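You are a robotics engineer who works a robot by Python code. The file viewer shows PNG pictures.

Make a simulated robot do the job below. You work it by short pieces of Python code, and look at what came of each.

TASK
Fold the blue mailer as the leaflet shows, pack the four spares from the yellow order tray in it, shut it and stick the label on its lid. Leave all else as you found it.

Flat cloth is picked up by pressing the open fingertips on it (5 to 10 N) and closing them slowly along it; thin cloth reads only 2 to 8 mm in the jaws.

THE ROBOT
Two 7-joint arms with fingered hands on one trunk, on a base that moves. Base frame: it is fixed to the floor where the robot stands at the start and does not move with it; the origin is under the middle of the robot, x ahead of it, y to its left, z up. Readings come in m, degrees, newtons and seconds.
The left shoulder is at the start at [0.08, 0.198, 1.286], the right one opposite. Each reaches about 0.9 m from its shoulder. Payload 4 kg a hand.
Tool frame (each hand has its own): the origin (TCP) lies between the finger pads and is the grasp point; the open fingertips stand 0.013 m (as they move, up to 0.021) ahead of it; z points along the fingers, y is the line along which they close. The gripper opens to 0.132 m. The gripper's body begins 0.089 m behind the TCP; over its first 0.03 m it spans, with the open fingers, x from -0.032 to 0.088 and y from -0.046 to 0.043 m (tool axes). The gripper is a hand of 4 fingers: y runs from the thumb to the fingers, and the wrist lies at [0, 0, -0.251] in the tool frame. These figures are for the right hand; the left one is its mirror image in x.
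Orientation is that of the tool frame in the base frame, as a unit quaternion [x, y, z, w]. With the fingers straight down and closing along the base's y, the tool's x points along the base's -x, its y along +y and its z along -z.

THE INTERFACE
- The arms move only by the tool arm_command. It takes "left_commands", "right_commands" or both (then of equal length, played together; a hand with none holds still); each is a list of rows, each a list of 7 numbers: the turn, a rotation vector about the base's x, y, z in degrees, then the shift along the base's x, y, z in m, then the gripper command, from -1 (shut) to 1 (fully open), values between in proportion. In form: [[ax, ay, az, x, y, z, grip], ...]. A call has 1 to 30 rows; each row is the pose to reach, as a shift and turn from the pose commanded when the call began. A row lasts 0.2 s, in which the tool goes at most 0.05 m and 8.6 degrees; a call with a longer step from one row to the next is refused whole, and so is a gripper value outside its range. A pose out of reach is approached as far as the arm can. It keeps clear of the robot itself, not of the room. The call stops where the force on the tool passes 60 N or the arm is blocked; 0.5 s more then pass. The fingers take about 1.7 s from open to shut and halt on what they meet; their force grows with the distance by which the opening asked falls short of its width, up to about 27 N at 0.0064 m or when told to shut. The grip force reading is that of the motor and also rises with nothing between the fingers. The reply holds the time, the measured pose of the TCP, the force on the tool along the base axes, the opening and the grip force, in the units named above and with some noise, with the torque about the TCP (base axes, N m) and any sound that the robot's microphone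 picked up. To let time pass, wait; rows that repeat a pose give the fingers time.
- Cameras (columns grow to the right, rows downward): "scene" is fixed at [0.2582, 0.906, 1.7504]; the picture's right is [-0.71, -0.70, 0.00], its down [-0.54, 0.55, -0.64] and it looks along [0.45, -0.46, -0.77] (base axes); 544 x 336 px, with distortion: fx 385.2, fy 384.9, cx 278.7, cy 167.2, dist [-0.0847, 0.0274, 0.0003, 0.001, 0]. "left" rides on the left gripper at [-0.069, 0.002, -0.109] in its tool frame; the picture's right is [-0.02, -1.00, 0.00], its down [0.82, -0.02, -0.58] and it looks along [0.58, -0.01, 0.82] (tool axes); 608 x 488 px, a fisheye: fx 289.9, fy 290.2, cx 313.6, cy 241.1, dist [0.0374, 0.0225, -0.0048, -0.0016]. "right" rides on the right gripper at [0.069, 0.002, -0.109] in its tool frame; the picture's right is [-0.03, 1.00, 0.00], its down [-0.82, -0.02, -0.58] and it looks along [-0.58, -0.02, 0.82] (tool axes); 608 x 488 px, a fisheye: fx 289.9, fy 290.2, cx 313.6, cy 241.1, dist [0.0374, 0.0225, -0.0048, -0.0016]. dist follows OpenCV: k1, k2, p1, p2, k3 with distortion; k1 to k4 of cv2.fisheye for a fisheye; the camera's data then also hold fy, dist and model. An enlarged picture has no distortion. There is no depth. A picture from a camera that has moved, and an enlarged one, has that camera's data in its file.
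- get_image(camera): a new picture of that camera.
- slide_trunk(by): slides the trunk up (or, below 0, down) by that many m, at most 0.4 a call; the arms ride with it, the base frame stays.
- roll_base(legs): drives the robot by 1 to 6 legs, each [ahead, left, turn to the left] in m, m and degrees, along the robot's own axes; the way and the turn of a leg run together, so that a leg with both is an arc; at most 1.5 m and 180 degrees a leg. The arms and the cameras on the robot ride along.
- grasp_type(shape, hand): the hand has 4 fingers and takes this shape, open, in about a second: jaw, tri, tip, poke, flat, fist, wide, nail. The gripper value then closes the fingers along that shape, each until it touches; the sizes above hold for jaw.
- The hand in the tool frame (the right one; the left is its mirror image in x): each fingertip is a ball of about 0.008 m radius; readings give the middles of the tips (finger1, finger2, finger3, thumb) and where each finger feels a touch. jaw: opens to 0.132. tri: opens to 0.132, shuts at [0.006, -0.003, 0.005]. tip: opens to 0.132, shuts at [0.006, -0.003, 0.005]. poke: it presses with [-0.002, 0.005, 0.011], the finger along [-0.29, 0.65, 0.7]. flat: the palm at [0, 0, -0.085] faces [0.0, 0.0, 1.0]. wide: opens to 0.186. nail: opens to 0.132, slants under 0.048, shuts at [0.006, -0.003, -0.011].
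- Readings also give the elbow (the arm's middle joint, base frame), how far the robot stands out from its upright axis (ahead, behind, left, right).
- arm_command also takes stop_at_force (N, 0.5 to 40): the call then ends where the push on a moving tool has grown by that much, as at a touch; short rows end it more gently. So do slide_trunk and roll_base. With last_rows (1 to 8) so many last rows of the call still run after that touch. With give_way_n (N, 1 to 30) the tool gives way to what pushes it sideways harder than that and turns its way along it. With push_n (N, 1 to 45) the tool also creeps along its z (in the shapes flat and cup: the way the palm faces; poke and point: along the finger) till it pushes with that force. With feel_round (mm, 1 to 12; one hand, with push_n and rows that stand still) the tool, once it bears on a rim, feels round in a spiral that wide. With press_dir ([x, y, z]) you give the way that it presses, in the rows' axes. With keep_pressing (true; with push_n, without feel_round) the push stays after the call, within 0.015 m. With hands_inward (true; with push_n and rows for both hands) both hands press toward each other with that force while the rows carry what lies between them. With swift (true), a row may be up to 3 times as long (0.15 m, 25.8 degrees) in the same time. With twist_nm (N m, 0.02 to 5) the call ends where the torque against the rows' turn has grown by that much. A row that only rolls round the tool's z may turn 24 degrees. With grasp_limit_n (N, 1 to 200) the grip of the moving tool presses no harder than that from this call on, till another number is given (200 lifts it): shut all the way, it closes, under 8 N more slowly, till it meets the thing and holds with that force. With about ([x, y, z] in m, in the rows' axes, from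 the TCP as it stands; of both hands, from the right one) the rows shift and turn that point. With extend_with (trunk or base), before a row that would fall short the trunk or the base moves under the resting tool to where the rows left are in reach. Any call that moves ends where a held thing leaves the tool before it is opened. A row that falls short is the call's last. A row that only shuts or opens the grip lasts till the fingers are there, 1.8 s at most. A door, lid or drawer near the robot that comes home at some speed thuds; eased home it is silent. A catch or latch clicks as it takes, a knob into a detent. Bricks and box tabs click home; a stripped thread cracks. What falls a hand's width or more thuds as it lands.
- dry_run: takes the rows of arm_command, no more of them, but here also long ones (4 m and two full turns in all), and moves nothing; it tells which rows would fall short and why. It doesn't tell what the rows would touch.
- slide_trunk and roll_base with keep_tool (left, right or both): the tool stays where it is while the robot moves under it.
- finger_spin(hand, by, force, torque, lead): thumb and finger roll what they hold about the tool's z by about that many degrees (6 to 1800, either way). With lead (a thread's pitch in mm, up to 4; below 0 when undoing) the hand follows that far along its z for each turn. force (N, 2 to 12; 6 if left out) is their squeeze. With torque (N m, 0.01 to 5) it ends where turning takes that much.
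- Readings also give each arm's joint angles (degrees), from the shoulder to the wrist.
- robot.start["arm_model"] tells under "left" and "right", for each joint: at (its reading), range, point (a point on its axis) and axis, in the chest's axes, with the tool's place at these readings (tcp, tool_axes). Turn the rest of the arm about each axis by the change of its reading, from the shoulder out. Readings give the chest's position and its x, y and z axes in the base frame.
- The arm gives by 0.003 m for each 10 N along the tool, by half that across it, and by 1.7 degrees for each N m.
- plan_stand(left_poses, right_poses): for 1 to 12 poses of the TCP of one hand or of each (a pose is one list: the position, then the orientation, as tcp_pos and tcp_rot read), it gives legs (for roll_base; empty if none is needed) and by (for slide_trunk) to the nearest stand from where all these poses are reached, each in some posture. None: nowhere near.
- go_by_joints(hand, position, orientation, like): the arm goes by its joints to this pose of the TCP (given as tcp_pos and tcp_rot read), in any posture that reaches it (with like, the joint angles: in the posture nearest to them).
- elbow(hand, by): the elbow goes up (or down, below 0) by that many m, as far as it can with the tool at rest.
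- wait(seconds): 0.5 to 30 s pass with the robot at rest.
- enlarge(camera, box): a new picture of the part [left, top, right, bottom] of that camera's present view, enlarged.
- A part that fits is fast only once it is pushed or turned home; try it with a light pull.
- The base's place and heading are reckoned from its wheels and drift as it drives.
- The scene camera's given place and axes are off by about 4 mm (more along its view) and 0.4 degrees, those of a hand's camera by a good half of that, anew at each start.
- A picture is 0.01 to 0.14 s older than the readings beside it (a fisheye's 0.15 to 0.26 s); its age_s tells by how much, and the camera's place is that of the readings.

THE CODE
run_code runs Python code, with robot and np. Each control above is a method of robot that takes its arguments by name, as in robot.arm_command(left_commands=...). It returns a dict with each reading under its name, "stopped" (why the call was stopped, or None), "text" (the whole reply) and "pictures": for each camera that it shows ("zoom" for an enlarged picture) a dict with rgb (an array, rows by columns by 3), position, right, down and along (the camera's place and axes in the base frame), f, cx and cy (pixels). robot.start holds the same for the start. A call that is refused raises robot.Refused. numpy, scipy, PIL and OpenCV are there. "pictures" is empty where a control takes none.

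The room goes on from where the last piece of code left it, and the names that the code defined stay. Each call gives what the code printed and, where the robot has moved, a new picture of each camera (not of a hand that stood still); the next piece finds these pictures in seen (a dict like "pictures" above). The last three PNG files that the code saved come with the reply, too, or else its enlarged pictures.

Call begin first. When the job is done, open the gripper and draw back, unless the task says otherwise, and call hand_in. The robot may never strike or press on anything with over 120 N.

Request:
begin()

```text
The code runs in /workdir/runs/start0.
time_s: 0.0
left_tcp_pos: [0.4388, 0.4021, 0.9481]
left_tcp_rot: [0.0, 1.0, 0.0, 0.0]
left_force: [0.5, -0.5, 0.3]
left_moment: [0.04, -0.01, -0.02]
left_grip_width: 0.1317
left_gripper_force: 0.1
left_shape: jaw
left_fingertips: [[-0.018, 0.0739, 0.0049], [0.018, 0.0737, 0.005], [0.0183, -0.0738, 0.0047], [-0.0182, -0.0744, 0.0045]]
left_joint angles: [29.8, -18.2, 89.3, 43.4, 63.7, -152.3, 123.9]
left_elbow: [0.1816, 0.2567, 1.1034]
right_tcp_pos: [0.387, -0.0388, 0.9479]
right_tcp_rot: [0.001, 1.0, -0.001, -0.001]
right_force: [-0.2, -0.3, 0.0]
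right_moment: [-0.01, -0.04, 0.0]
right_grip_width: 0.1319
right_gripper_force: 0.1
right_shape: jaw
right_fingertips: [[0.0179, 0.0746, 0.0053], [-0.0176, 0.0738, 0.0046], [-0.0181, -0.0738, 0.0041], [0.0183, -0.0738, 0.0056]]
right_joint angles: [-27.5, -37.2, 93.1, 62.1, 105.8, 163.9, 43.3]
right_elbow: [0.1303, -0.1724, 1.0868]
trunk travel left (down, up): [-0.696, 0.144]
robot x, y, heading: [-0.0016, 0.0019, 0.1]
stands out: [0.533, 0.275, 0.486, 0.32]
chest position: [0.0023, 0.0019, 1.2859]
chest axes: [[1.0, 0.0, -0.0015], [0.0, 1.0, -0.0008], [0.0015, 0.0008, 1.0]]
at 0 s; pictures: scene, right, left
```

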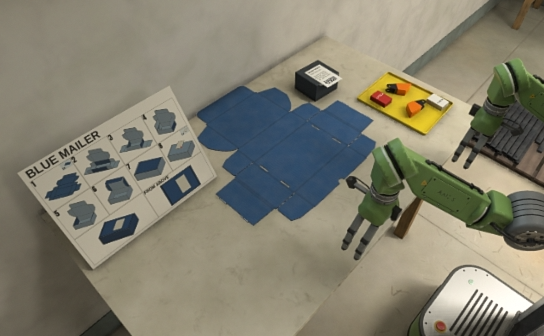

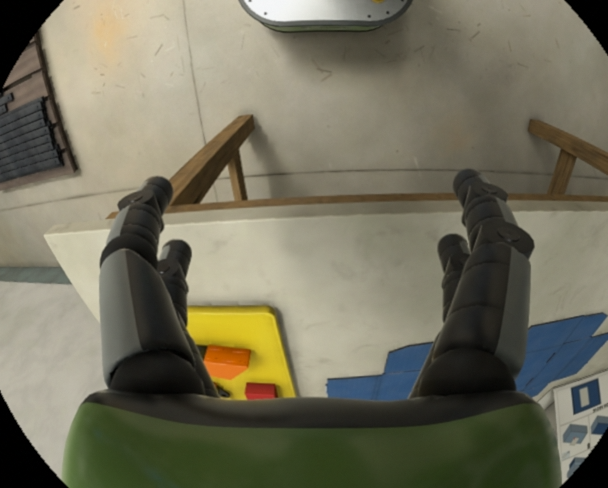

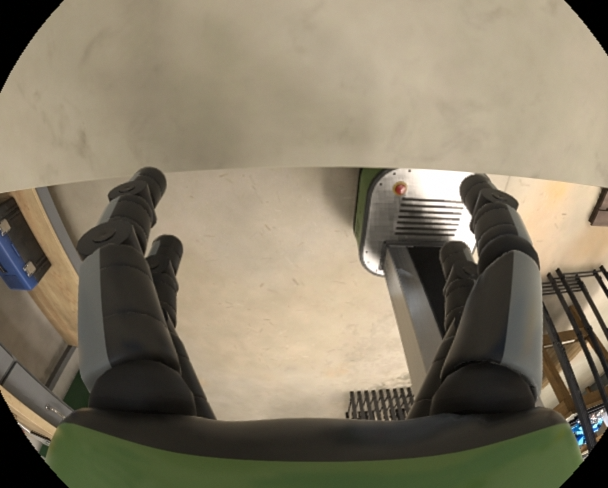

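```python
from PIL import Image
print(robot.start.keys())
print(robot.start['arm_model'])
def sv(p,name):
    Image.fromarray(np.asarray(p['rgb']).astype(np.uint8)).save(name)
r=robot.enlarge(camera='scene',box=[10,80,220,275]); z1=r['pictures']['zoom']; sv(z1,'a.png'); print({k:v for k,v in z1.items() if k!='rgb'}, z1['rgb'].shape)
r=robot.enlarge(camera='scene',box=[190,70,390,235]); z2=r['pictures']['zoom']; sv(z2,'b.png')
r=robot.enlarge(camera='scene',box=[285,45,465,145]); z3=r['pictures']['zoom']; sv(z3,'c.png')
print(r['text'])
```

```text
dict_keys(['stopped', 'text', 'time_s', 'left_tcp_pos', 'left_tcp_rot', 'left_force', 'left_moment', 'left_grip_width', 'left_gripper_force', 'left_shape', 'left_fingertips', 'left_joint angles', 'left_elbow', 'right_tcp_pos', 'right_tcp_rot', 'right_force', 'right_moment', 'right_grip_width', 'right_gripper_force', 'right_shape', 'right_fingertips', 'right_joint angles', 'right_elbow', 'trunk travel left (down, up)', 'robot x, y, heading', 'stands out', 'chest position', 'chest axes', 'pictures', 'arm_model'])
{'left': {'at': [29.75, -18.19, 89.31, 43.42, 63.68, -152.25, 123.91], 'range': [[-107.0, 107.0], [-66.0, 124.0], [-26.0, 95.0], [2.0, 147.0], [-164.0, 164.0], [-164.0, 164.0], [-172.0, 172.0]], 'point': [[0.0779, 0.1964, 0.1005], [0.078, 0.1965, 0.0004], [0.0328, 0.1706, -0.1592], [0.1809, 0.2553, -0.1792], [0.271, 0.3068, -0.1712], [0.4347, 0.4004, -0.0847], [0.4349, 0.4006, -0.1547]], 'axis': [[-0.0015, -0.0008, 1.0], [0.4963, -0.8682, 0.0001], [0.4963, -0.8682, 0.0001], [0.4963, -0.8682, 0.0001], [-0.7891, -0.4511, -0.4169], [-0.4851, -0.7195, 0.497], [-0.003, -0.0024, 1.0]], 'slides': [False, False, False, False, False, False, False], 'tcp': [0.4355, 0.401, -0.3361], 'tool_axes': [[-1.0, 0.0007, -0.003], [0.0007, 1.0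, 0.0024], [0.003, 0.0024, -1.0]]}, 'right': {'at': [-27.52, -37.16, 93.12, 62.13, 105.79, 163.89, 43.32], 'range': [[-107.0, 107.0], [-66.0, 124.0], [-26.0, 95.0], [2.0, 147.0], [-164.0, 164.0], [-164.0, 164.0], [-172.0, 172.0]], 'point': [[0.0779, -0.1986, 0.1002], [0.078, -0.1985, 0.0001], [-0.0117, -0.2453, -0.1339], [0.1297, -0.1716, -0.1978], [0.2211, -0.124, -0.1834], [0.3833, -0.0395, -0.0854], [0.3834, -0.0394, -0.1554]], 'axis': [[0.0015, 0.0008, -1.0], [0.462, -0.8869, 0.0], [0.462, -0.8869, 0.0], [0.462, -0.8869, 0.0], [0.7817, 0.4073, 0.4723], [0.6311, 0.5945, -0.4983], [0.0022, 0.0009, -1.0]], 'slides': [False, False, False, False, False, False, False], 'tcp': [0.3838, -0.0393, -0.3368], 'tool_axes': [[-1.0, 0.0, -0.0022], [0.0, 1.0, 0.0009], [0.0022, 0.0009, -1.0]]}}
{'position': array([0.2582, 0.906 , 1.7504]), 'right': array([-0.7146, -0.6995,  0.    ]), 'down': array([-0.5352,  0.5468, -0.6439]), 'along': array([ 0.4504, -0.4601, -0.7651]), 'f': 628.8, 'cx': 481.4, 'cy': 148.7, 'age_s': 0.024} (333, 544, 3)
2.95 times; it has an f, cx and cy of its own
at 0 s; pictures: a.png, b.png, c.png
```

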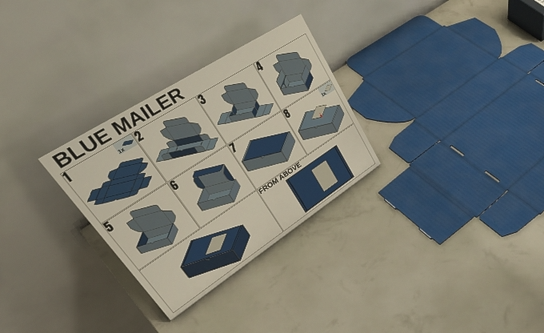

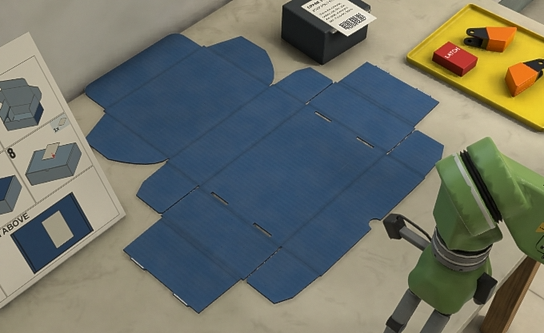

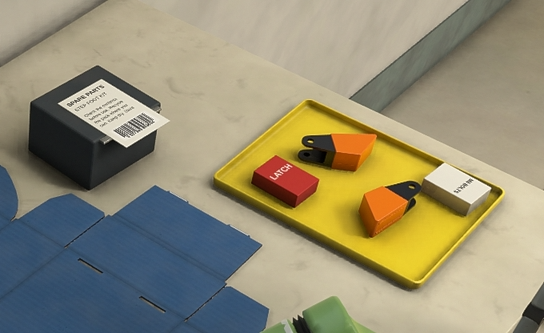

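```python
r=robot.enlarge(camera='scene',box=[25,135,125,205]); sv(r['pictures']['zoom'],'a.png')
r=robot.enlarge(camera='scene',box=[100,90,200,160]); sv(r['pictures']['zoom'],'b.png')
r=robot.enlarge(camera='scene',box=[55,170,155,250]); sv(r['pictures']['zoom'],'c.png')
```

```text
at 0 s; pictures: a.png, b.png, c.png
```

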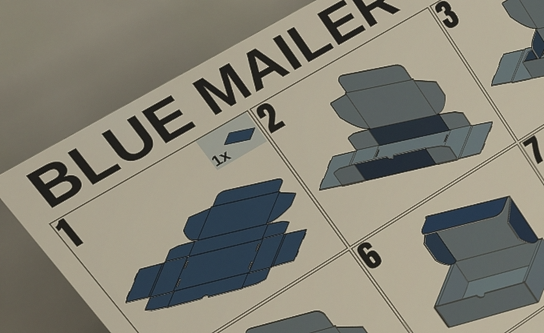

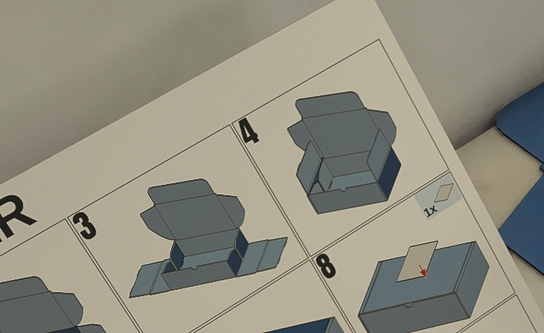

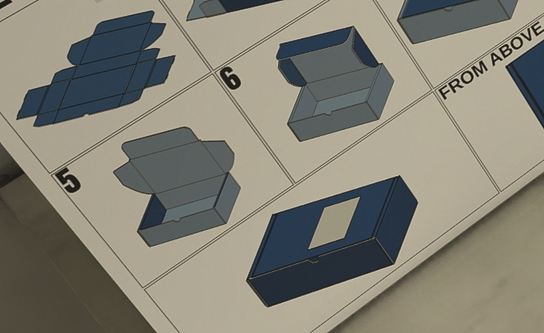

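```python
import cv2
from scipy.spatial.transform import Rotation as Rot, Slerp
np.set_printoptions(precision=4,suppress=True,linewidth=160)
for c,p in robot.start['pictures'].items(): print(c,{k:v for k,v in p.items() if k!='rgb'})
def camR(p): 
    R=np.array([p['right'],p['down'],p['along']],float); return R
def Kof(p): return np.array([[p['f'],0,p['cx']],[0,p.get('fy',p['f']),p['cy']],[0,0,1.]])
def isfish(p): return 'dist' in p and len(p['dist'])==4
def ray(p,uv):
    uv=np.array(uv,float).reshape(-1,1,2); K=Kof(p)
    if 'dist' not in p: n=cv2.undistortPoints(uv,K,None)
    elif isfish(p): n=cv2.fisheye.undistortPoints(uv,K,np.array(p['dist'],float))
    else: n=cv2.undistortPoints(uv,K,np.array(p['dist'],float))
    n=n.reshape(-1,2); d=np.c_[n,np.ones(len(n))]@camR(p)
    return d/np.linalg.norm(d,axis=1)[:,None]
def onz(p,uv,z):
    d=ray(p,uv); o=np.array(p['position']); t=(z-o[2])/d[:,2]; return o+d*t[:,None]
def proj(p,P):
    P=np.array(P,float).reshape(-1,3); X=(P-np.array(p['position']))@camR(p).T; K=Kof(p)
    if isfish(p):
        r=np.hypot(X[:,0],X[:,1])+1e-12; th=np.arctan2(r,X[:,2]); k=p['dist']
        td=th*(1+k[0]*th**2+k[1]*th**4+k[2]*th**6+k[3]*th**8); x=X[:,0]/r*td; y=X[:,1]/r*td
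    else:
        x=X[:,0]/X[:,2]; y=X[:,1]/X[:,2]
        if 'dist' in p:
            k1,k2,p1,p2,k3=p['dist']; r2=x*x+y*y; f=1+k1*r2+k2*r2**2+k3*r2**3
            x,y=x*f+2*p1*x*y+p2*(r2+2*x*x), y*f+p1*(r2+2*y*y)+2*p2*x*y
    return np.c_[K[0,0]*x+K[0,2],K[1,1]*y+K[1,2]]
def tri(obs):
    A=np.zeros((3,3));b=np.zeros(3);L=[]
    for p,uv in obs:
        d=ray(p,uv)[0];o=np.array(p['position']);M=np.eye(3)-np.outer(d,d);A+=M;b+=M@o;L.append((M,o))
    X=np.linalg.solve(A,b); return X,[round(float(np.linalg.norm(M@(X-o))),4) for M,o in L]
def ortho(p,z,x0,x1,y0,y1,res=0.001,grid=0.05):
    xs=np.arange(x1,x0,-res); ys=np.arange(y1,y0,-res)
    Y,X=np.meshgrid(ys,xs); P=np.c_[X.ravel(),Y.ravel(),np.full(X.size,z)]
    uv=proj(p,P).astype(np.float32)
    im=cv2.remap(np.asarray(p['rgb']).astype(np.uint8),uv[:,0].reshape(X.shape),uv[:,1].reshape(X.shape),cv2.INTER_CUBIC)
    im=np.ascontiguousarray(im)
    if grid:
        for x in np.arange(np.ceil(x0/grid)*grid,x1,grid):
            r=int(round((x1-x)/res)); cv2.line(im,(0,r),(8,r),(255,0,0),1); cv2.putText(im,'%.2f'%x,(10,r+4),0,0.35,(255,0,0),1)
            for y in np.arange(np.ceil(y0/grid)*grid,y1,grid):
                c=int(round((y1-y)/res)); cv2.drawMarker(im,(c,r),(255,60,60),cv2.MARKER_CROSS,5,1)
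        for y in np.arange(np.ceil(y0/grid)*grid,y1,grid):
            c=int(round((y1-y)/res)); cv2.putText(im,'%.2f'%y,(c-14,12),0,0.35,(255,0,0),1)
    return im
def svi(im,name): Image.fromarray(im).save(name)
S0=robot.start['pictures']
print(tri([(S0['scene'],(425,135)),(S0['right'],(277,307))]))
print(tri([(S0['scene'],(381,98)),(S0['right'],(261,391))]))
print(tri([(S0['scene'],(338,100.5)),(S0['right'],(327,379))]))
print(tri([(S0['scene'],(472,107)),(S0['right'],(44,233))]))
```

```text
scene {'position': array([0.2582, 0.906 , 1.7504]), 'right': array([-0.7146, -0.6995,  0.    ]), 'down': array([-0.5352,  0.5468, -0.6439]), 'along': array([ 0.4504, -0.4601, -0.7651]), 'f': 385.2, 'cx': 278.7, 'cy': 167.2, 'fy': 384.9, 'dist': array([-0.0847,  0.0274,  0.0003,  0.001 ,  0.    ]), 'model': 'radial', 'age_s': 0.024}
right {'position': array([ 0.3173, -0.036 ,  1.057 ]), 'right': array([0.0265, 0.9997, 0.0002]), 'down': array([ 0.816 , -0.0218,  0.5778]), 'along': array([ 0.5776, -0.0151, -0.8162]), 'f': 289.9, 'cx': 313.6, 'cy': 241.1, 'fy': 290.2, 'dist': array([ 0.0374,  0.0225, -0.0048, -0.0016]), 'model': 'fisheye', 'age_s': 0.187}
left {'position': array([0.5083, 0.4039, 1.0562]), 'right': array([ 0.0247, -0.9997, -0.0001]), 'down': array([-0.8157, -0.0202,  0.5781]), 'along': array([-0.578 , -0.0142, -0.816 ]), 'f': 289.9, 'cx': 313.6, 'cy': 241.1, 'fy': 290.2, 'dist': array([ 0.0374,  0.0225, -0.0048, -0.0016]), 'model': 'fisheye', 'age_s': 0.172}
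(array([ 0.5406, -0.0781,  0.8528]), [0.0039, 0.0039])
(array([ 0.753 , -0.131 ,  0.8505]), [0.0006, 0.0006])
(array([ 0.8705, -0.0356,  0.7918]), [0.0254, 0.0254])
(array([ 0.5228, -0.5255,  0.7176]), [0.0112, 0.0112])
at 0 s; pictures: none, as the robot has not moved
```

```python
svi(ortho(S0['scene'],0.84,0.35,1.25,-0.4,0.8,res=0.0012,grid=0.1),'a.png')
svi(ortho(S0['right'],0.84,0.35,1.25,-0.4,0.8,res=0.0012,grid=0.1),'b.png')
```

```text
at 0 s; pictures: a.png, b.png
```

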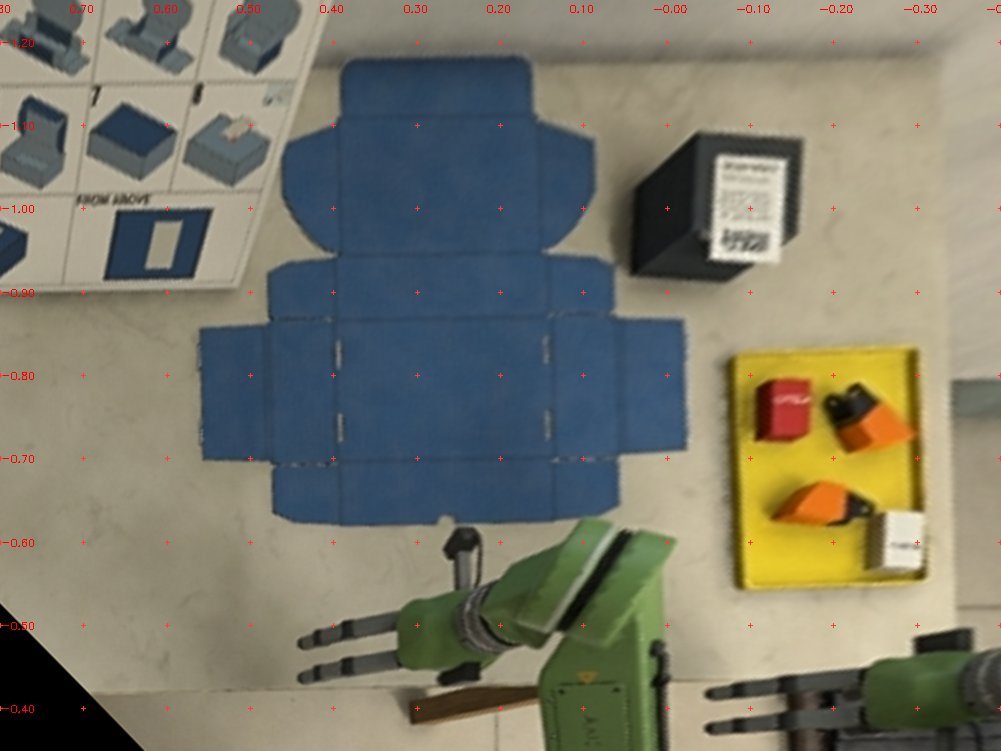

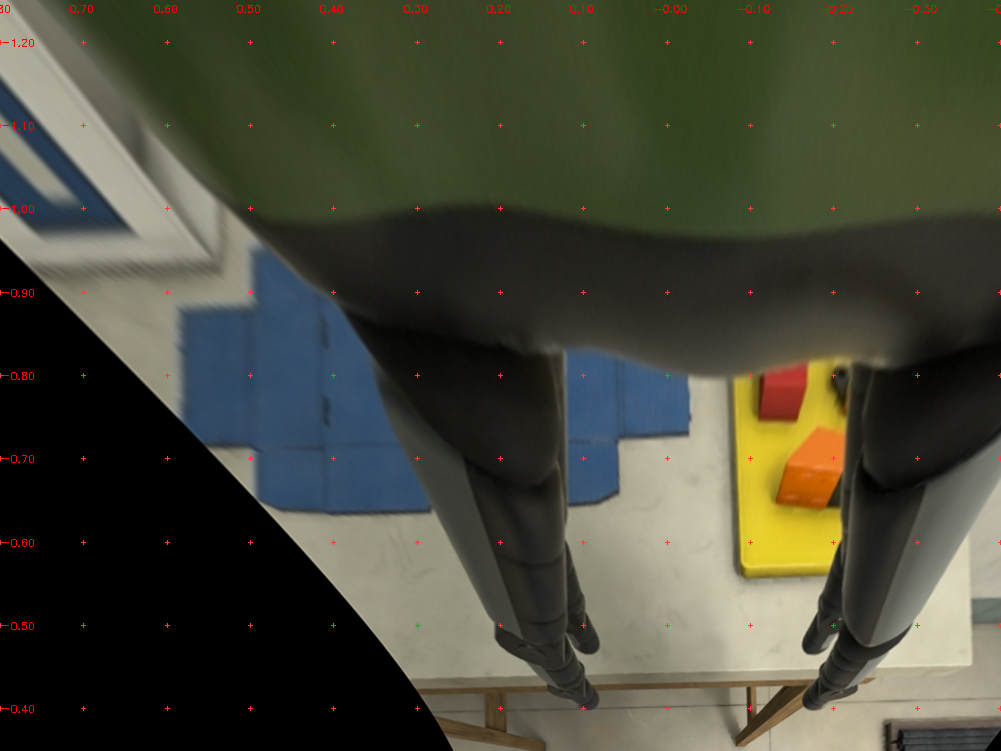

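```python
print(onz(S0['right'],[(245,120),(535,125),(238,200),(560,190)],0))
print(onz(S0['right'],[(325,30),(250,15),(405,10)],0.2))
print(onz(S0['left'],[(362,220),(375,275),(385,245),(440,245)],0.25))
r=robot.enlarge(camera='scene',box=[205,165,305,230]); sv(r['pictures']['zoom'],'a.png')
r=robot.enlarge(camera='scene',box=[190,80,300,160]); sv(r['pictures']['zoom'],'b.png')
r=robot.enlarge(camera='scene',box=[290,95,390,170]); sv(r['pictures']['zoom'],'c.png')
```

```text
[[ 0.5195 -0.2908  0.    ]
 [ 0.495   0.8873  0.    ]
 [ 0.8478 -0.3643  0.    ]
 [ 0.7891  1.1685  0.    ]]
[[ 0.2367 -0.0033  0.2   ]
 [ 0.1828 -0.2016  0.2   ]
 [ 0.1716  0.2134  0.2   ]]
[[ 0.0257  0.2337  0.25  ]
 [-0.2141  0.1536  0.25  ]
 [-0.0733  0.1393  0.25  ]
 [-0.0687 -0.0714  0.25  ]]
at 0 s; pictures: a.png, b.png, c.png
```

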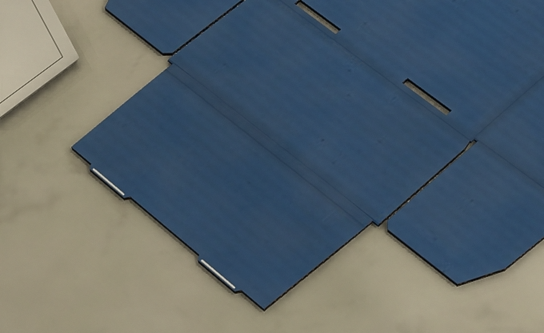

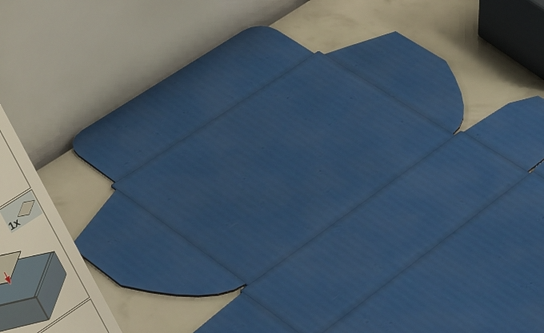

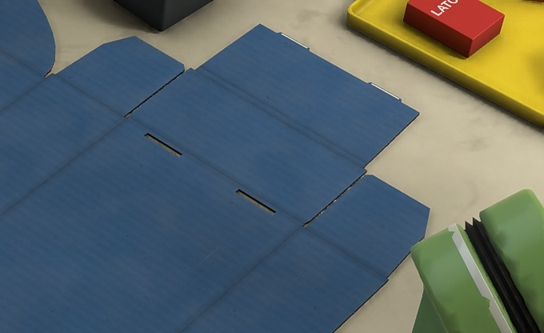

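```python
ST={'r':robot.start}
def upd(r):
    if 'left_tcp_pos' in r: ST['r']=r
    return r
def pose(h):
    r=ST['r']; return np.array(r[h+'_tcp_pos'],float),Rot.from_quat(r[h+'_tcp_rot'])
GR={'left':1.0,'right':1.0}
CMD={h:pose(h) for h in GR}
def sync(h=None):
    for k in ([h] if h else GR): CMD[k]=pose(k)
def show(r=None,hs=('left','right'),tips=False):
    r=r or ST['r']
    print('t',r['time_s'],'stopped:',r['stopped'])
    for h in hs:
        R=Rot.from_quat(r[h+'_tcp_rot']).as_matrix()
        print(' ',h,np.array(r[h+'_tcp_pos']),'z',R[:,2].round(2),'y',R[:,1].round(2),'F',r[h+'_force'],'w',r[h+'_grip_width'],'gf',r[h+'_gripper_force'])
        if tips: print('    tips',(np.array(r[h+'_fingertips'])@R.T+np.array(r[h+'_tcp_pos'])).round(4).tolist())
    known=('time_s','tcp_pos','tcp_rot','_force','_moment','grip_width','_shape','fingertips','joint angles','_elbow','trunk travel','robot x','stands out','chest ')
    for l in r['text'].split('\n'):
        if not any(k in l.split(':')[0] for k in known): print('  >',l)
def RZY(z,y):
    z=np.array(z,float);z/=np.linalg.norm(z);y=np.array(y,float);y-=z*(y@z);y/=np.linalg.norm(y)
    return Rot.from_matrix(np.c_[np.cross(y,z),y,z])
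DOWN=RZY([0,0,-1],[0,1,0])
def nsteps(a,b,v,w):
    return max(1,int(np.ceil(max(np.linalg.norm(b[0]-a[0])/v,np.degrees((b[1]*a[1].inv()).magnitude())/w)-1e-9)))
def interp(a,b,t):
    return a[0]+(b[0]-a[0])*t, Rot.from_rotvec((b[1]*a[1].inv()).as_rotvec()*t)*a[1]
def plan(wps,v=0.03,w=7):
    # wps: dict hand -> list of (pos,rot,grip); equal lengths
    hs=list(wps); cur={h:(CMD[h][0],CMD[h][1],GR[h]) for h in hs}; out={h:[] for h in hs}
    for i in range(len(wps[hs[0]])):
        nx={}
        for h in hs:
            q=list(wps[h][i])+[None]*2
            nx[h]=(cur[h][0] if q[0] is None else np.array(q[0],float),cur[h][1] if q[1] is None else q[1],cur[h][2] if q[2] is None else q[2])
        n=max(nsteps(cur[h],nx[h],v,w) for h in hs)
        for h in hs:
            for k in range(1,n+1):
                p,R=interp(cur[h],nx[h],k/n); out[h].append((p,R,cur[h][2]+(nx[h][2]-cur[h][2])*k/n))
        cur=nx
    return out
def torows(h,seq):
    p0,R0=CMD[h]
    return [[float(x) for x in list(np.degrees((R*R0.inv()).as_rotvec()))+list(p-p0)+[np.clip(g,-1,1)]] for p,R,g in seq]
def play(out,**kw):
    hs=list(out); n=len(out[hs[0]]); i=0
    while i<n:
        j=min(n,i+30)
        for h in hs:   # keep the rotation vector under 170 deg
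            for k in range(i,j):
                if np.degrees((out[h][k][1]*CMD[h][1].inv()).magnitude())>170: j=min(j,k);break
        r=upd(robot.arm_command(**{h+'_commands':torows(h,out[h][i:j]) for h in hs},**kw))
        for h in hs:
            p,R,g=out[h][j-1]; GR[h]=g; CMD[h]=(p,R)
        bad=r['stopped'] or 'push_n' in kw or 'give_way_n' in kw
        for h in hs:
            p,R=pose(h)
            if np.linalg.norm(p-CMD[h][0])>0.012 or np.degrees((R*CMD[h][1].inv()).magnitude())>5:
                if not bad: print('!! deviates',h,p-CMD[h][0],np.degrees((R*CMD[h][1].inv()).magnitude()))
                bad=True
        if bad:
            for h in hs: sync(h)
            if r['stopped'] or not('push_n' in kw or 'give_way_n' in kw): return r
        i=j
    return r
def mv(h,pos=None,rot=None,g=None,v=0.03,w=7,**kw): return play(plan({h:[(pos,rot,g)]},v,w),**kw)
def rel(h,d,g=None,v=0.03,**kw): return mv(h,CMD[h][0]+np.array(d,float),None,g,v,**kw)
def path(h,wps,v=0.03,w=7,**kw): return play(plan({h:wps},v,w),**kw)
def dry(h,wps,v=1,w=60):
    o=plan({h:wps},v,w); r=robot.dry_run(**{h+'_commands':torows(h,o[h])}); return r['text']
def shape(h,s):
    r=upd(robot.grasp_type(shape=s,hand=h)); GR[h]=1.0; return r
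def img(c): return robot.get_image(camera=c)['pictures'][c]
def zoom(c,box): return robot.enlarge(camera=c,box=[int(x) for x in box])['pictures']['zoom']
def trunk(by,**kw):
    r=upd(robot.slide_trunk(by=by,**kw)); sync(); return r
def roll(legs,**kw):
    r=upd(robot.roll_base(legs=legs,**kw)); sync(); return r
r=trunk(0.08); show()
r=roll([[0.0,0.265,0],[0.18,0,0]]); print(r['text'])
```

```text
t 1.5 stopped: None
  left [0.4384 0.4028 1.0266] z [-0.  0. -1.] y [0. 1. 0.] F [0.5, -0.6, 0.1] w 0.1317 gf 0.1
  right [ 0.3874 -0.0372  1.0286] z [-0. -0. -1.] y [ 0.  1. -0.] F [-1.5, 0.5, 0.1] w 0.1319 gf 0.1
time_s: 5.4
left_tcp_pos: [0.6209, 0.6627, 1.0272]
left_tcp_rot: [0.003, 1.0, 0.0, -0.002]
left_force: [-0.1, -0.6, -0.4]
left_moment: [-0.03, -0.03, -0.02]
left_grip_width: 0.1317
left_gripper_force: 0.2
left_shape: jaw
left_fingertips: [[-0.018, 0.0739, 0.0049], [0.018, 0.0737, 0.005], [0.0183, -0.0738, 0.0047], [-0.0182, -0.0744, 0.0045]]
left_joint angles: [29.8, -18.4, 90.7, 42.0, 63.4, -151.9, 123.6]
left_elbow: [0.3642, 0.5122, 1.1883]
right_tcp_pos: [0.5682, 0.2214, 1.0281]
right_tcp_rot: [0.002, 1.0, -0.001, -0.002]
right_force: [0.4, -0.1, -0.6]
right_moment: [-0.01, 0.02, 0.0]
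right_grip_width: 0.1319
right_gripper_force: 0.0
right_shape: jaw
right_fingertips: [[0.0179, 0.0746, 0.0053], [-0.0176, 0.0738, 0.0046], [-0.0181, -0.0738, 0.0041], [0.0183, -0.0738, 0.0056]]
right_joint angles: [-27.6, -37.7, 94.9, 60.8, 106.3, 163.4, 43.8]
right_elbow: [0.3103, 0.09, 1.1715]
trunk travel left (down, up): [-0.773, 0.067]
robot x, y, heading: [0.1847, 0.2618, -0.3]
stands out: [0.535, 0.275, 0.486, 0.321]
chest position: [0.184, 0.2622, 1.3641]
chest axes: [[1.0, -0.0032, -0.0031], [0.0032, 1.0, -0.001], [0.0031, 0.0009, 1.0]]
at 5 s; pictures: scene, right, left
```

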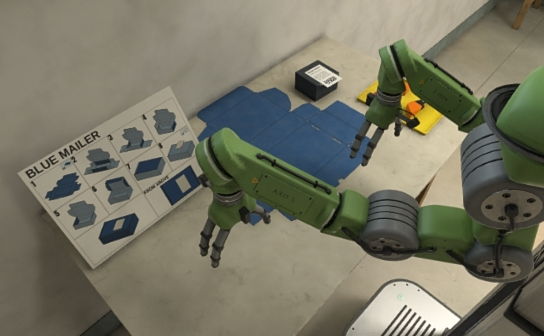

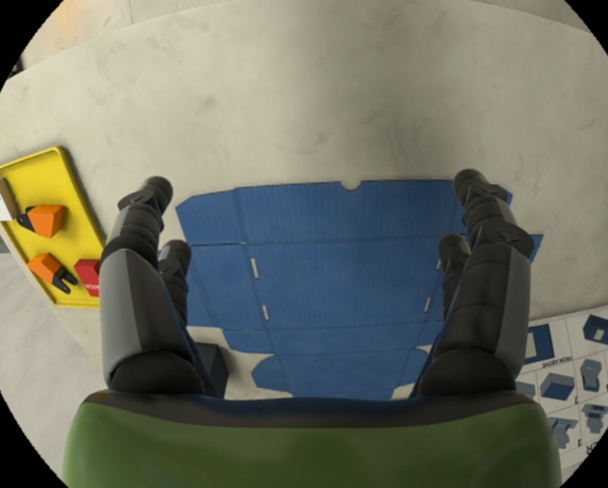

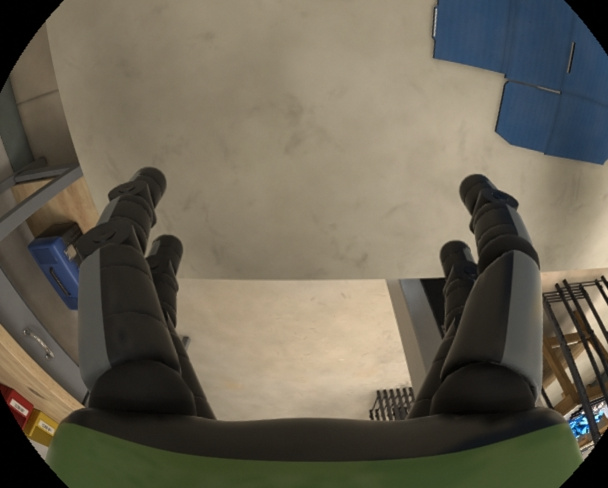

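```python
P1=dict(seen)
def tips(h): return np.array(ST['r'][h+'_fingertips'])
def grip(h,g,n=1,**kw):
    return play({h:[(CMD[h][0],CMD[h][1],g)]*n},**kw)
ims=[]
for s,gs in [('nail',[1,0,-0.3,-0.6,-0.8,-1]),('tip',[1,-0.6,-1]),('poke',[1,-1]),('flat',[1,0,-1]),('tri',[1,-1]),('wide',[1,0,-1]),('jaw',[1,0,-0.6,-1])]:
    shape('right',s)
    for g in gs:
        r=grip('right',g,3)
        print(s,g,r['right_grip_width'],tips('right').round(3).tolist())
        if (s,g) in [('nail',-0.6),('nail',-1),('tip',-1),('poke',1),('flat',1),('jaw',-1)]:
            ims.append(zoom('scene',[335,85,425,175])['rgb'])
print(r['text'])
print([i.shape for i in ims])
ims=[i[:,100:444] for i in ims]
svi(np.vstack([np.hstack(ims[:3]),np.hstack(ims[3:])]).astype(np.uint8),'a.png')
```

```text
nail 1 0.1319 [[0.018, 0.075, 0.005], [-0.018, 0.074, 0.005], [-0.018, -0.074, 0.004], [0.018, -0.074, 0.006]]
nail 0 0.0656 [[0.018, 0.034, 0.001], [-0.019, 0.035, 0.001], [-0.018, -0.034, 0.001], [0.018, -0.037, 0.0]]
nail -0.3 0.0479 [[0.018, 0.031, -0.011], [-0.018, 0.031, -0.011], [-0.018, -0.031, -0.011], [0.018, -0.032, -0.011]]
nail -0.6 0.0252 [[0.019, 0.021, -0.011], [-0.018, 0.021, -0.011], [-0.018, -0.021, -0.011], [0.017, -0.021, -0.012]]
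nail -0.8 0.0107 [[0.018, 0.014, -0.011], [-0.018, 0.013, -0.012], [-0.019, -0.014, -0.01], [0.019, -0.015, -0.011]]
nail -1 0.0 [[0.018, 0.005, -0.012], [-0.018, 0.005, -0.012], [-0.018, -0.006, -0.012], [0.018, -0.005, -0.013]]
tip 1 0.1319 [[0.018, 0.074, 0.004], [-0.018, 0.074, 0.005], [-0.018, -0.074, 0.006], [0.018, -0.074, 0.005]]
tip -0.6 0.0263 [[0.017, 0.021, 0.004], [-0.018, 0.021, 0.005], [-0.018, -0.021, 0.006], [0.018, -0.021, 0.005]]
tip -1 0.0001 [[0.018, 0.004, 0.004], [-0.018, 0.005, 0.005], [-0.018, -0.004, 0.005], [0.018, -0.006, 0.004]]
poke 1 0.0001 [[0.018, 0.011, -0.033], [-0.018, 0.011, -0.033], [-0.019, -0.012, -0.032], [0.0, 0.0, 0.006]]
poke -1 0.0001 [[0.018, 0.011, -0.033], [-0.018, 0.011, -0.033], [-0.019, -0.012, -0.032], [0.0, 0.0, 0.006]]
flat 1 0.0001 [[0.018, 0.022, 0.017], [-0.018, 0.009, 0.014], [-0.018, -0.009, 0.014], [0.008, 0.021, 0.003]]
flat 0 0.0001 [[0.018, 0.022, 0.017], [-0.018, 0.009, 0.014], [-0.018, -0.009, 0.014], [0.008, 0.021, 0.002]]
flat -1 0.0001 [[0.018, 0.022, 0.017], [-0.018, 0.009, 0.014], [-0.018, -0.009, 0.014], [0.008, 0.021, 0.002]]
tri 1 0.1317 [[0.018, 0.073, 0.008], [-0.018, 0.074, 0.005], [-0.018, -0.074, 0.006], [0.019, -0.075, 0.005]]
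tri -1 0.0003 [[0.018, 0.004, 0.003], [-0.018, 0.004, 0.005], [-0.019, -0.005, 0.005], [0.018, -0.006, 0.005]]
wide 1 0.1845 [[0.017, 0.102, -0.013], [-0.018, 0.102, -0.013], [-0.018, -0.102, -0.012], [0.019, -0.1, -0.014]]
wide 0 0.0891 [[0.018, 0.054, 0.005], [-0.017, 0.054, 0.005], [-0.018, -0.054, 0.005], [0.019, -0.054, 0.005]]
wide -1 0.0 [[0.018, 0.003, 0.005], [-0.019, 0.006, 0.005], [-0.018, -0.004, 0.005], [0.02, -0.006, 0.004]]
jaw 1 0.1315 [[0.018, 0.074, 0.006], [-0.018, 0.074, 0.005], [-0.018, -0.074, 0.004], [0.018, -0.074, 0.004]]
jaw 0 0.0652 [[0.018, 0.041, 0.005], [-0.019, 0.04, 0.005], [-0.018, -0.04, 0.006], [0.018, -0.041, 0.005]]
jaw -0.6 0.0258 [[0.018, 0.022, 0.006], [-0.018, 0.021, 0.004], [-0.018, -0.021, 0.005], [0.018, -0.021, 0.006]]
jaw -1 0.0002 [[0.018, 0.006, 0.005], [-0.018, 0.004, 0.004], [-0.018, -0.006, 0.004], [0.018, -0.003, 0.005]]
time_s: 58.3
left_tcp_pos: [0.6196, 0.6617, 1.0285]
left_tcp_rot: [0.001, 1.0, 0.0, -0.001]
left_force: [0.1, 0.2, 0.5]
left_mean force: [0.11, 0.22, 0.07]
left_moment: [0.0, 0.0, 0.0]
left_grip_width: 0.1317
left_gripper_force: 0.0
left_shape: jaw
left_fingertips: [[-0.018, 0.0739, 0.0049], [0.018, 0.0737, 0.005], [0.0183, -0.0738, 0.0047], [-0.0182, -0.0744, 0.0045]]
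left_joint angles: [29.8, -18.3, 90.7, 41.9, 63.4, -151.9, 123.6]
left_elbow: [0.3675, 0.5151, 1.1865]
right_tcp_pos: [0.5671, 0.2207, 1.0289]
right_tcp_rot: [0.002, 1.0, -0.001, -0.001]
right_force: [-0.2, 0.3, 0.6]
right_mean force: [-0.02, 0.23, 0.14]
right_moment: [-0.01, -0.02, 0.0]
right_grip_width: 0.0002
right_gripper_force: 27.3
right_shape: jaw
right_fingertips: [[0.0178, 0.0059, 0.0049], [-0.0182, 0.0042, 0.004], [-0.0177, -0.0058, 0.0041], [0.0178, -0.0029, 0.0047]]
right_joint angles: [-27.5, -37.9, 95.1, 60.7, 106.2, 163.4, 43.7]
right_elbow: [0.3102, 0.0907, 1.168]
right joints allow a turn about the tool's z of: [120.0, -210.0]
trunk travel left (down, up): [-0.773, 0.067]
robot x, y, heading: [0.1845, 0.2618, -0.3]
stands out: [0.533, 0.275, 0.486, 0.321]
chest position: [0.1825, 0.2618, 1.3627]
chest axes: [[1.0, -0.0032, -0.0015], [0.0032, 1.0, -0.0008], [0.0015, 0.0008, 1.0]]
[(333, 544, 3), (333, 544, 3), (333, 544, 3), (333, 544, 3), (333, 544, 3), (333, 544, 3)]
at 58 s; pictures: scene, right, a.png
```

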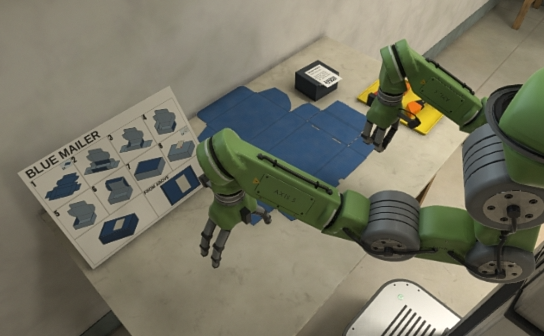

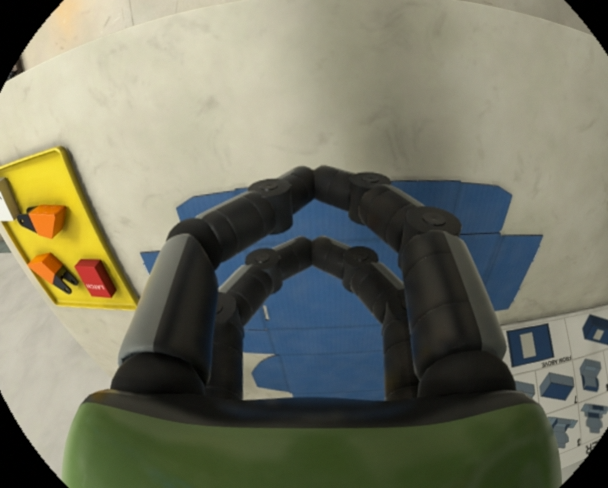

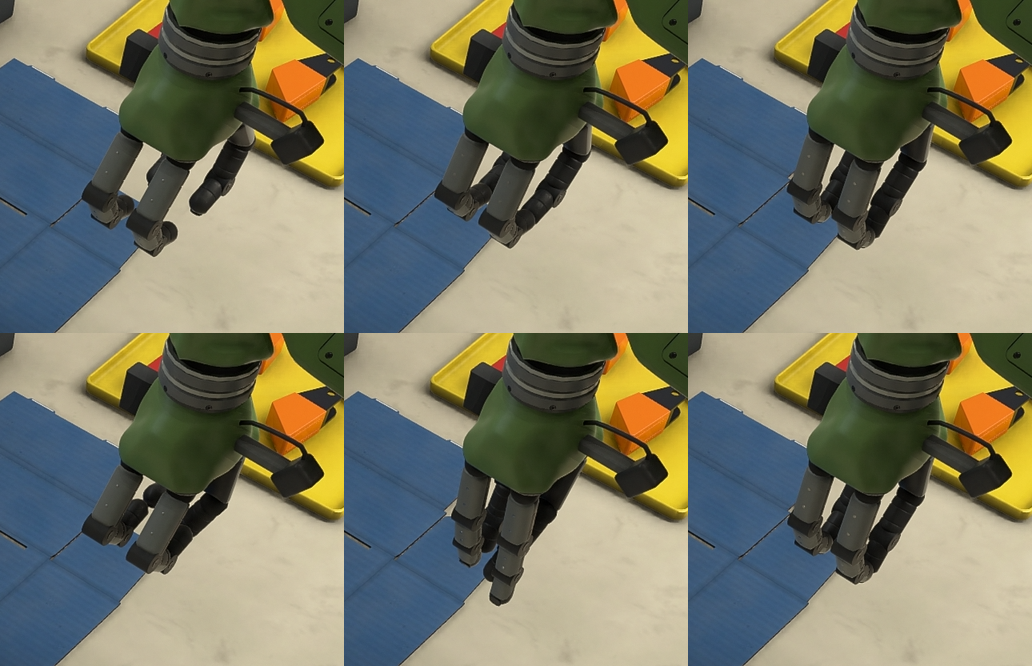

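```python
AM=robot.start['arm_model']
from scipy.optimize import least_squares
def chest():
    r=ST['r']; return np.array(r['chest position']),np.array(r['chest axes']).T
def rodr(a,t):
    K=np.array([[0,-a[2],a[1]],[a[2],0,-a[0]],[-a[1],a[0],0]]);return np.eye(3)+np.sin(t)*K+(1-np.cos(t))*K@K
def fk(h,q,ch=None):
    m=AM[h]; c,C=ch or chest(); R=np.eye(3); t=np.zeros(3); pts=[]
    for i in range(7):
        a=np.array(m['axis'][i]);a=a/np.linalg.norm(a);p=np.array(m['point'][i])
        pts.append(c+C@(R@p+t))
        Ri=rodr(a,np.radians(q[i]-m['at'][i])); t=t+R@(p-Ri@p); R=R@Ri
    return c+C@(R@np.array(m['tcp'])+t), C@R@np.array(m['tool_axes']).T, np.array(pts)
def ik(h,p,R,q0=None,ch=None):
    m=AM[h]; rg=np.array(m['range']); q0=np.clip(np.array(q0 if q0 is not None else ST['r'][h+'_joint angles'],float),rg[:,0]+1.1,rg[:,1]-1.1); Rm=R.as_matrix()
    def f(q):
        a,B,_=fk(h,q,ch); return np.r_[(a-p)*1000,np.degrees(Rot.from_matrix(B@Rm.T).as_rotvec())*3,(q-q0)*0.004]
    s=least_squares(f,q0,bounds=(rg[:,0]+1,rg[:,1]-1),max_nfev=60); return s.x,np.linalg.norm(s.fun[:6])
print(fk('right',ST['r']['right_joint angles'])[:2],pose('right')[0])
mv('right',[0.53,0.20,0.89],DOWN,-1); show(hs=['right'])
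r=rel('right',[0,0,-0.05],v=0.002,stop_at_force=3); show(hs=['right'],tips=True)
r=upd(robot.wait(seconds=0.6)); show(hs=['right'])
mv('right',[0.58,0.265,1.03],DOWN,1); show(hs=['right'])
```

```text
(array([0.5655, 0.2206, 1.0292]), array([[-1.    ,  0.0025, -0.0001],
       [ 0.0025,  1.    , -0.0012],
       [ 0.0001, -0.0012, -1.    ]])) [0.5671 0.2207 1.0289]
t 59.7 stopped: None
  right [0.5283 0.2002 0.8912] z [ 0.    0.01 -1.  ] y [0.   1.   0.01] F [0.4, 0.2, -0.5] w 0.0002 gf 27.5
  > right joints allow a turn about the tool's z of: [130.0, -250.0]
t 63.4 stopped: stopped in row 16 (right hand): the force on the tool changed by as much as was asked; the commanded pose now lies on the row's line, as far along as the tool got
  right [0.5281 0.1994 0.8639] z [ 0.    0.01 -1.  ] y [0.   1.   0.01] F [-0.6, -0.5, 1.8] w 0.0002 gf 27.0
    tips [[0.5103, 0.2054, 0.859], [0.5463, 0.2036, 0.8599], [0.5458, 0.1936, 0.8598], [0.5103, 0.1966, 0.8592]]
  > right joints allow a turn about the tool's z of: [110.0, -250.0]
  > stopped in row 16 (right hand): the force on the tool changed by as much as was asked; the commanded pose now lies on the row's line, as far along as the tool got
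t 64.0 stopped: None
  right [0.528  0.1994 0.864 ] z [ 0.    0.01 -1.  ] y [0.   1.   0.01] F [-0.1, -0.5, 1.6] w 0.0002 gf 26.8
  > left_mean force: [0.27, -0.1, 0.02]
  > right_mean force: [0.33, -0.05, 1.71]
t 65.8 stopped: None
  right [0.5807 0.2658 1.0298] z [ 0.   -0.01 -1.  ] y [ 0.    1.   -0.01] F [0.7, 0.3, 0.2] w 0.0588 gf 0.0
  > right joints allow a turn about the tool's z of: [120.0, -220.0]
at 66 s; pictures: scene, right
```

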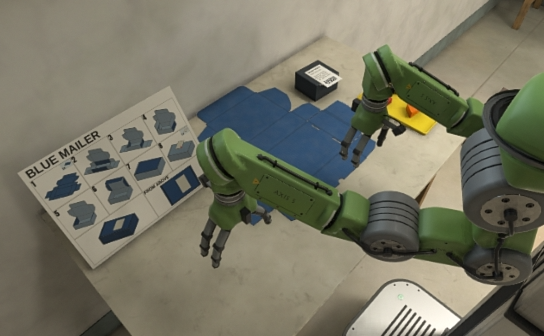

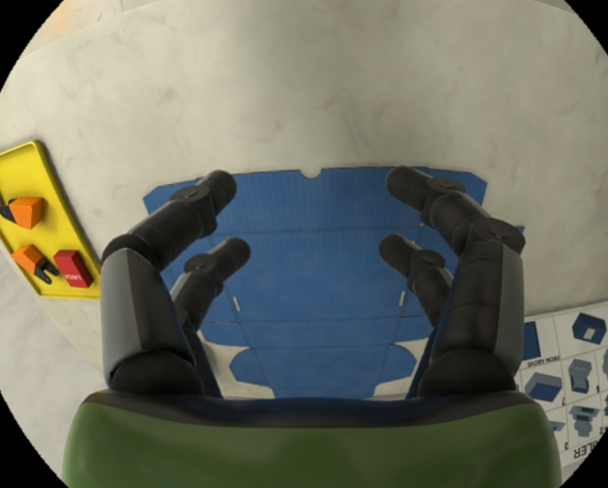

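```python
TZ=0.851
grip('right',1,4)
print(dry('right',[([0.78,0.265,1.10],DOWN)]))
mv('right',[0.78,0.265,1.10],DOWN,1); upd(robot.wait(seconds=0.6)); show(hs=['right'])
pA=img('right')
svi(ortho(pA,TZ+0.002,0.55,1.2,-0.1,0.62,res=0.0007,grid=0.05),'a.png')
svi(ortho(S0['scene'],TZ+0.002,0.55,1.2,-0.1,0.62,res=0.0007,grid=0.05),'b.png')
```

```text
every row is in reach
right fingertips at the last pose, as now bent (base frame): [[0.762, 0.339, 1.095], [0.798, 0.339, 1.095], [0.798, 0.191, 1.096], [0.762, 0.191, 1.095]]
t 70.4 stopped: None
  right [0.7813 0.2668 1.1002] z [ 0.01 -0.01 -1.  ] y [ 0.    1.   -0.01] F [0.3, 0.6, -0.7] w 0.1303 gf 0.1
  > left_mean force: [0.17, -0.1, 0.08]
  > right_mean force: [-0.38, 0.25, -0.1]
at 70 s; pictures: scene, right, a.png, b.png
```

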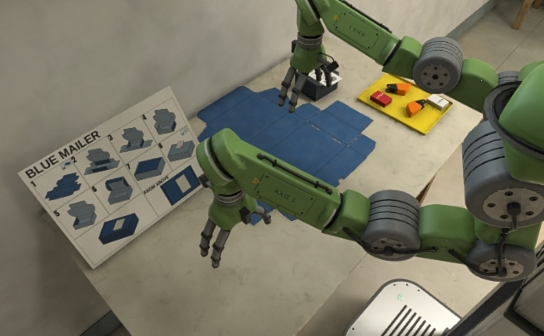

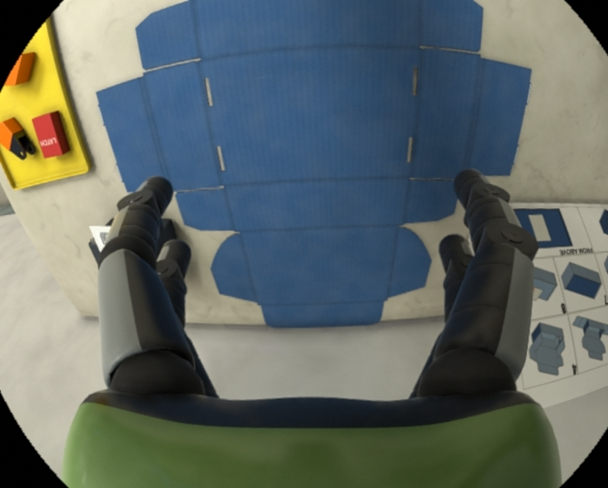

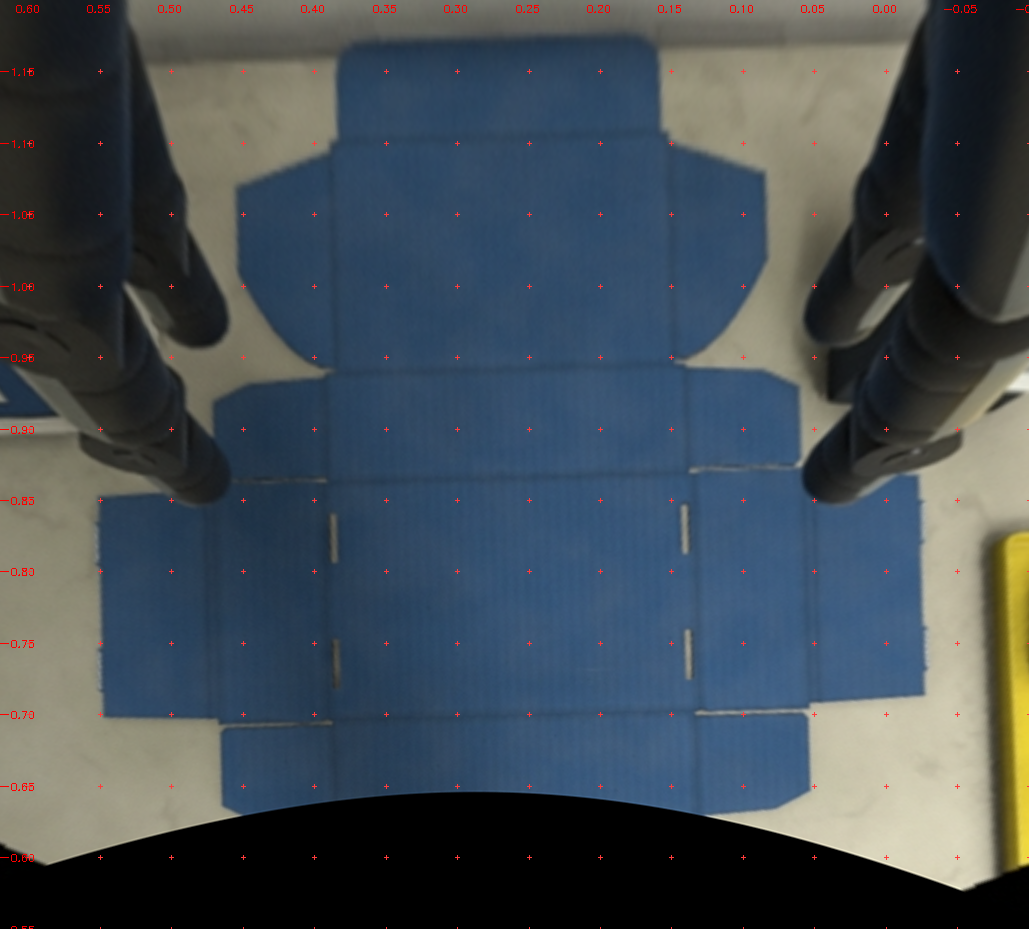

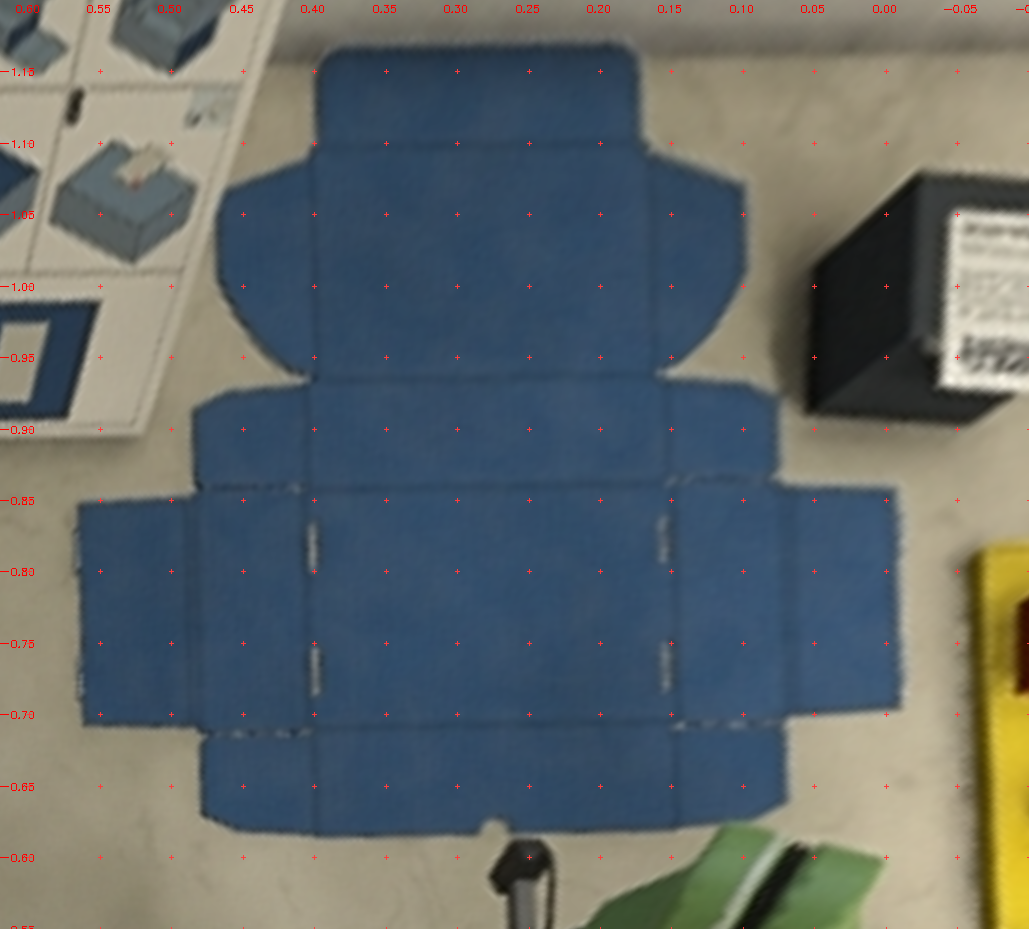

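```python
def Rz(a): return Rot.from_euler('z',a,degrees=True)
def Rx(a): return Rot.from_euler('x',a,degrees=True)
def Ry(a): return Rot.from_euler('y',a,degrees=True)
SIDE=Rz(90)*DOWN
print(SIDE.as_matrix().round(2))
wr=[([0.66,0.22,1.08],Rx(35)*SIDE)]
wl=[([0.66,0.36,1.03],Rx(-25)*SIDE)]
print(dry('right',wr)); print(dry('left',wl))
for h,w in (('right',wr),('left',wl)): print(ik(h,np.array(w[0][0]),w[0][1]))
```

```text
[[-0. -1.  0.]
 [-1.  0.  0.]
 [-0.  0. -1.]]
every row is in reach
right fingertips at the last pose, as now bent (base frame): [[0.586, 0.208, 1.065], [0.586, 0.238, 1.086], [0.734, 0.238, 1.087], [0.734, 0.208, 1.066]]
left hand would fall short: row 1, 2 (row 1: joint 3, 7 at its end (1 is at the shoulder); short by 0.054 m and 16.0 degrees; another posture of the arm reaches the last pose; with extend_with the robot looks for a place from which the rows are in reach)
left fingertips at the last pose, as now bent (base frame): [[0.584, 0.372, 1.02], [0.584, 0.34, 1.035], [0.732, 0.34, 1.034], [0.732, 0.373, 1.019]]
(array([ -2.0429, -18.6815,  83.1422,  54.6031, 158.7548, 147.2737, -40.5559]), np.float64(0.0007874962663515093))
(array([ 13.9168, -60.8542,  94.    ,  61.1389,  72.3528, -90.3892, 171.    ]), np.float64(127.398021415878))
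at 70 s; pictures: scene
```

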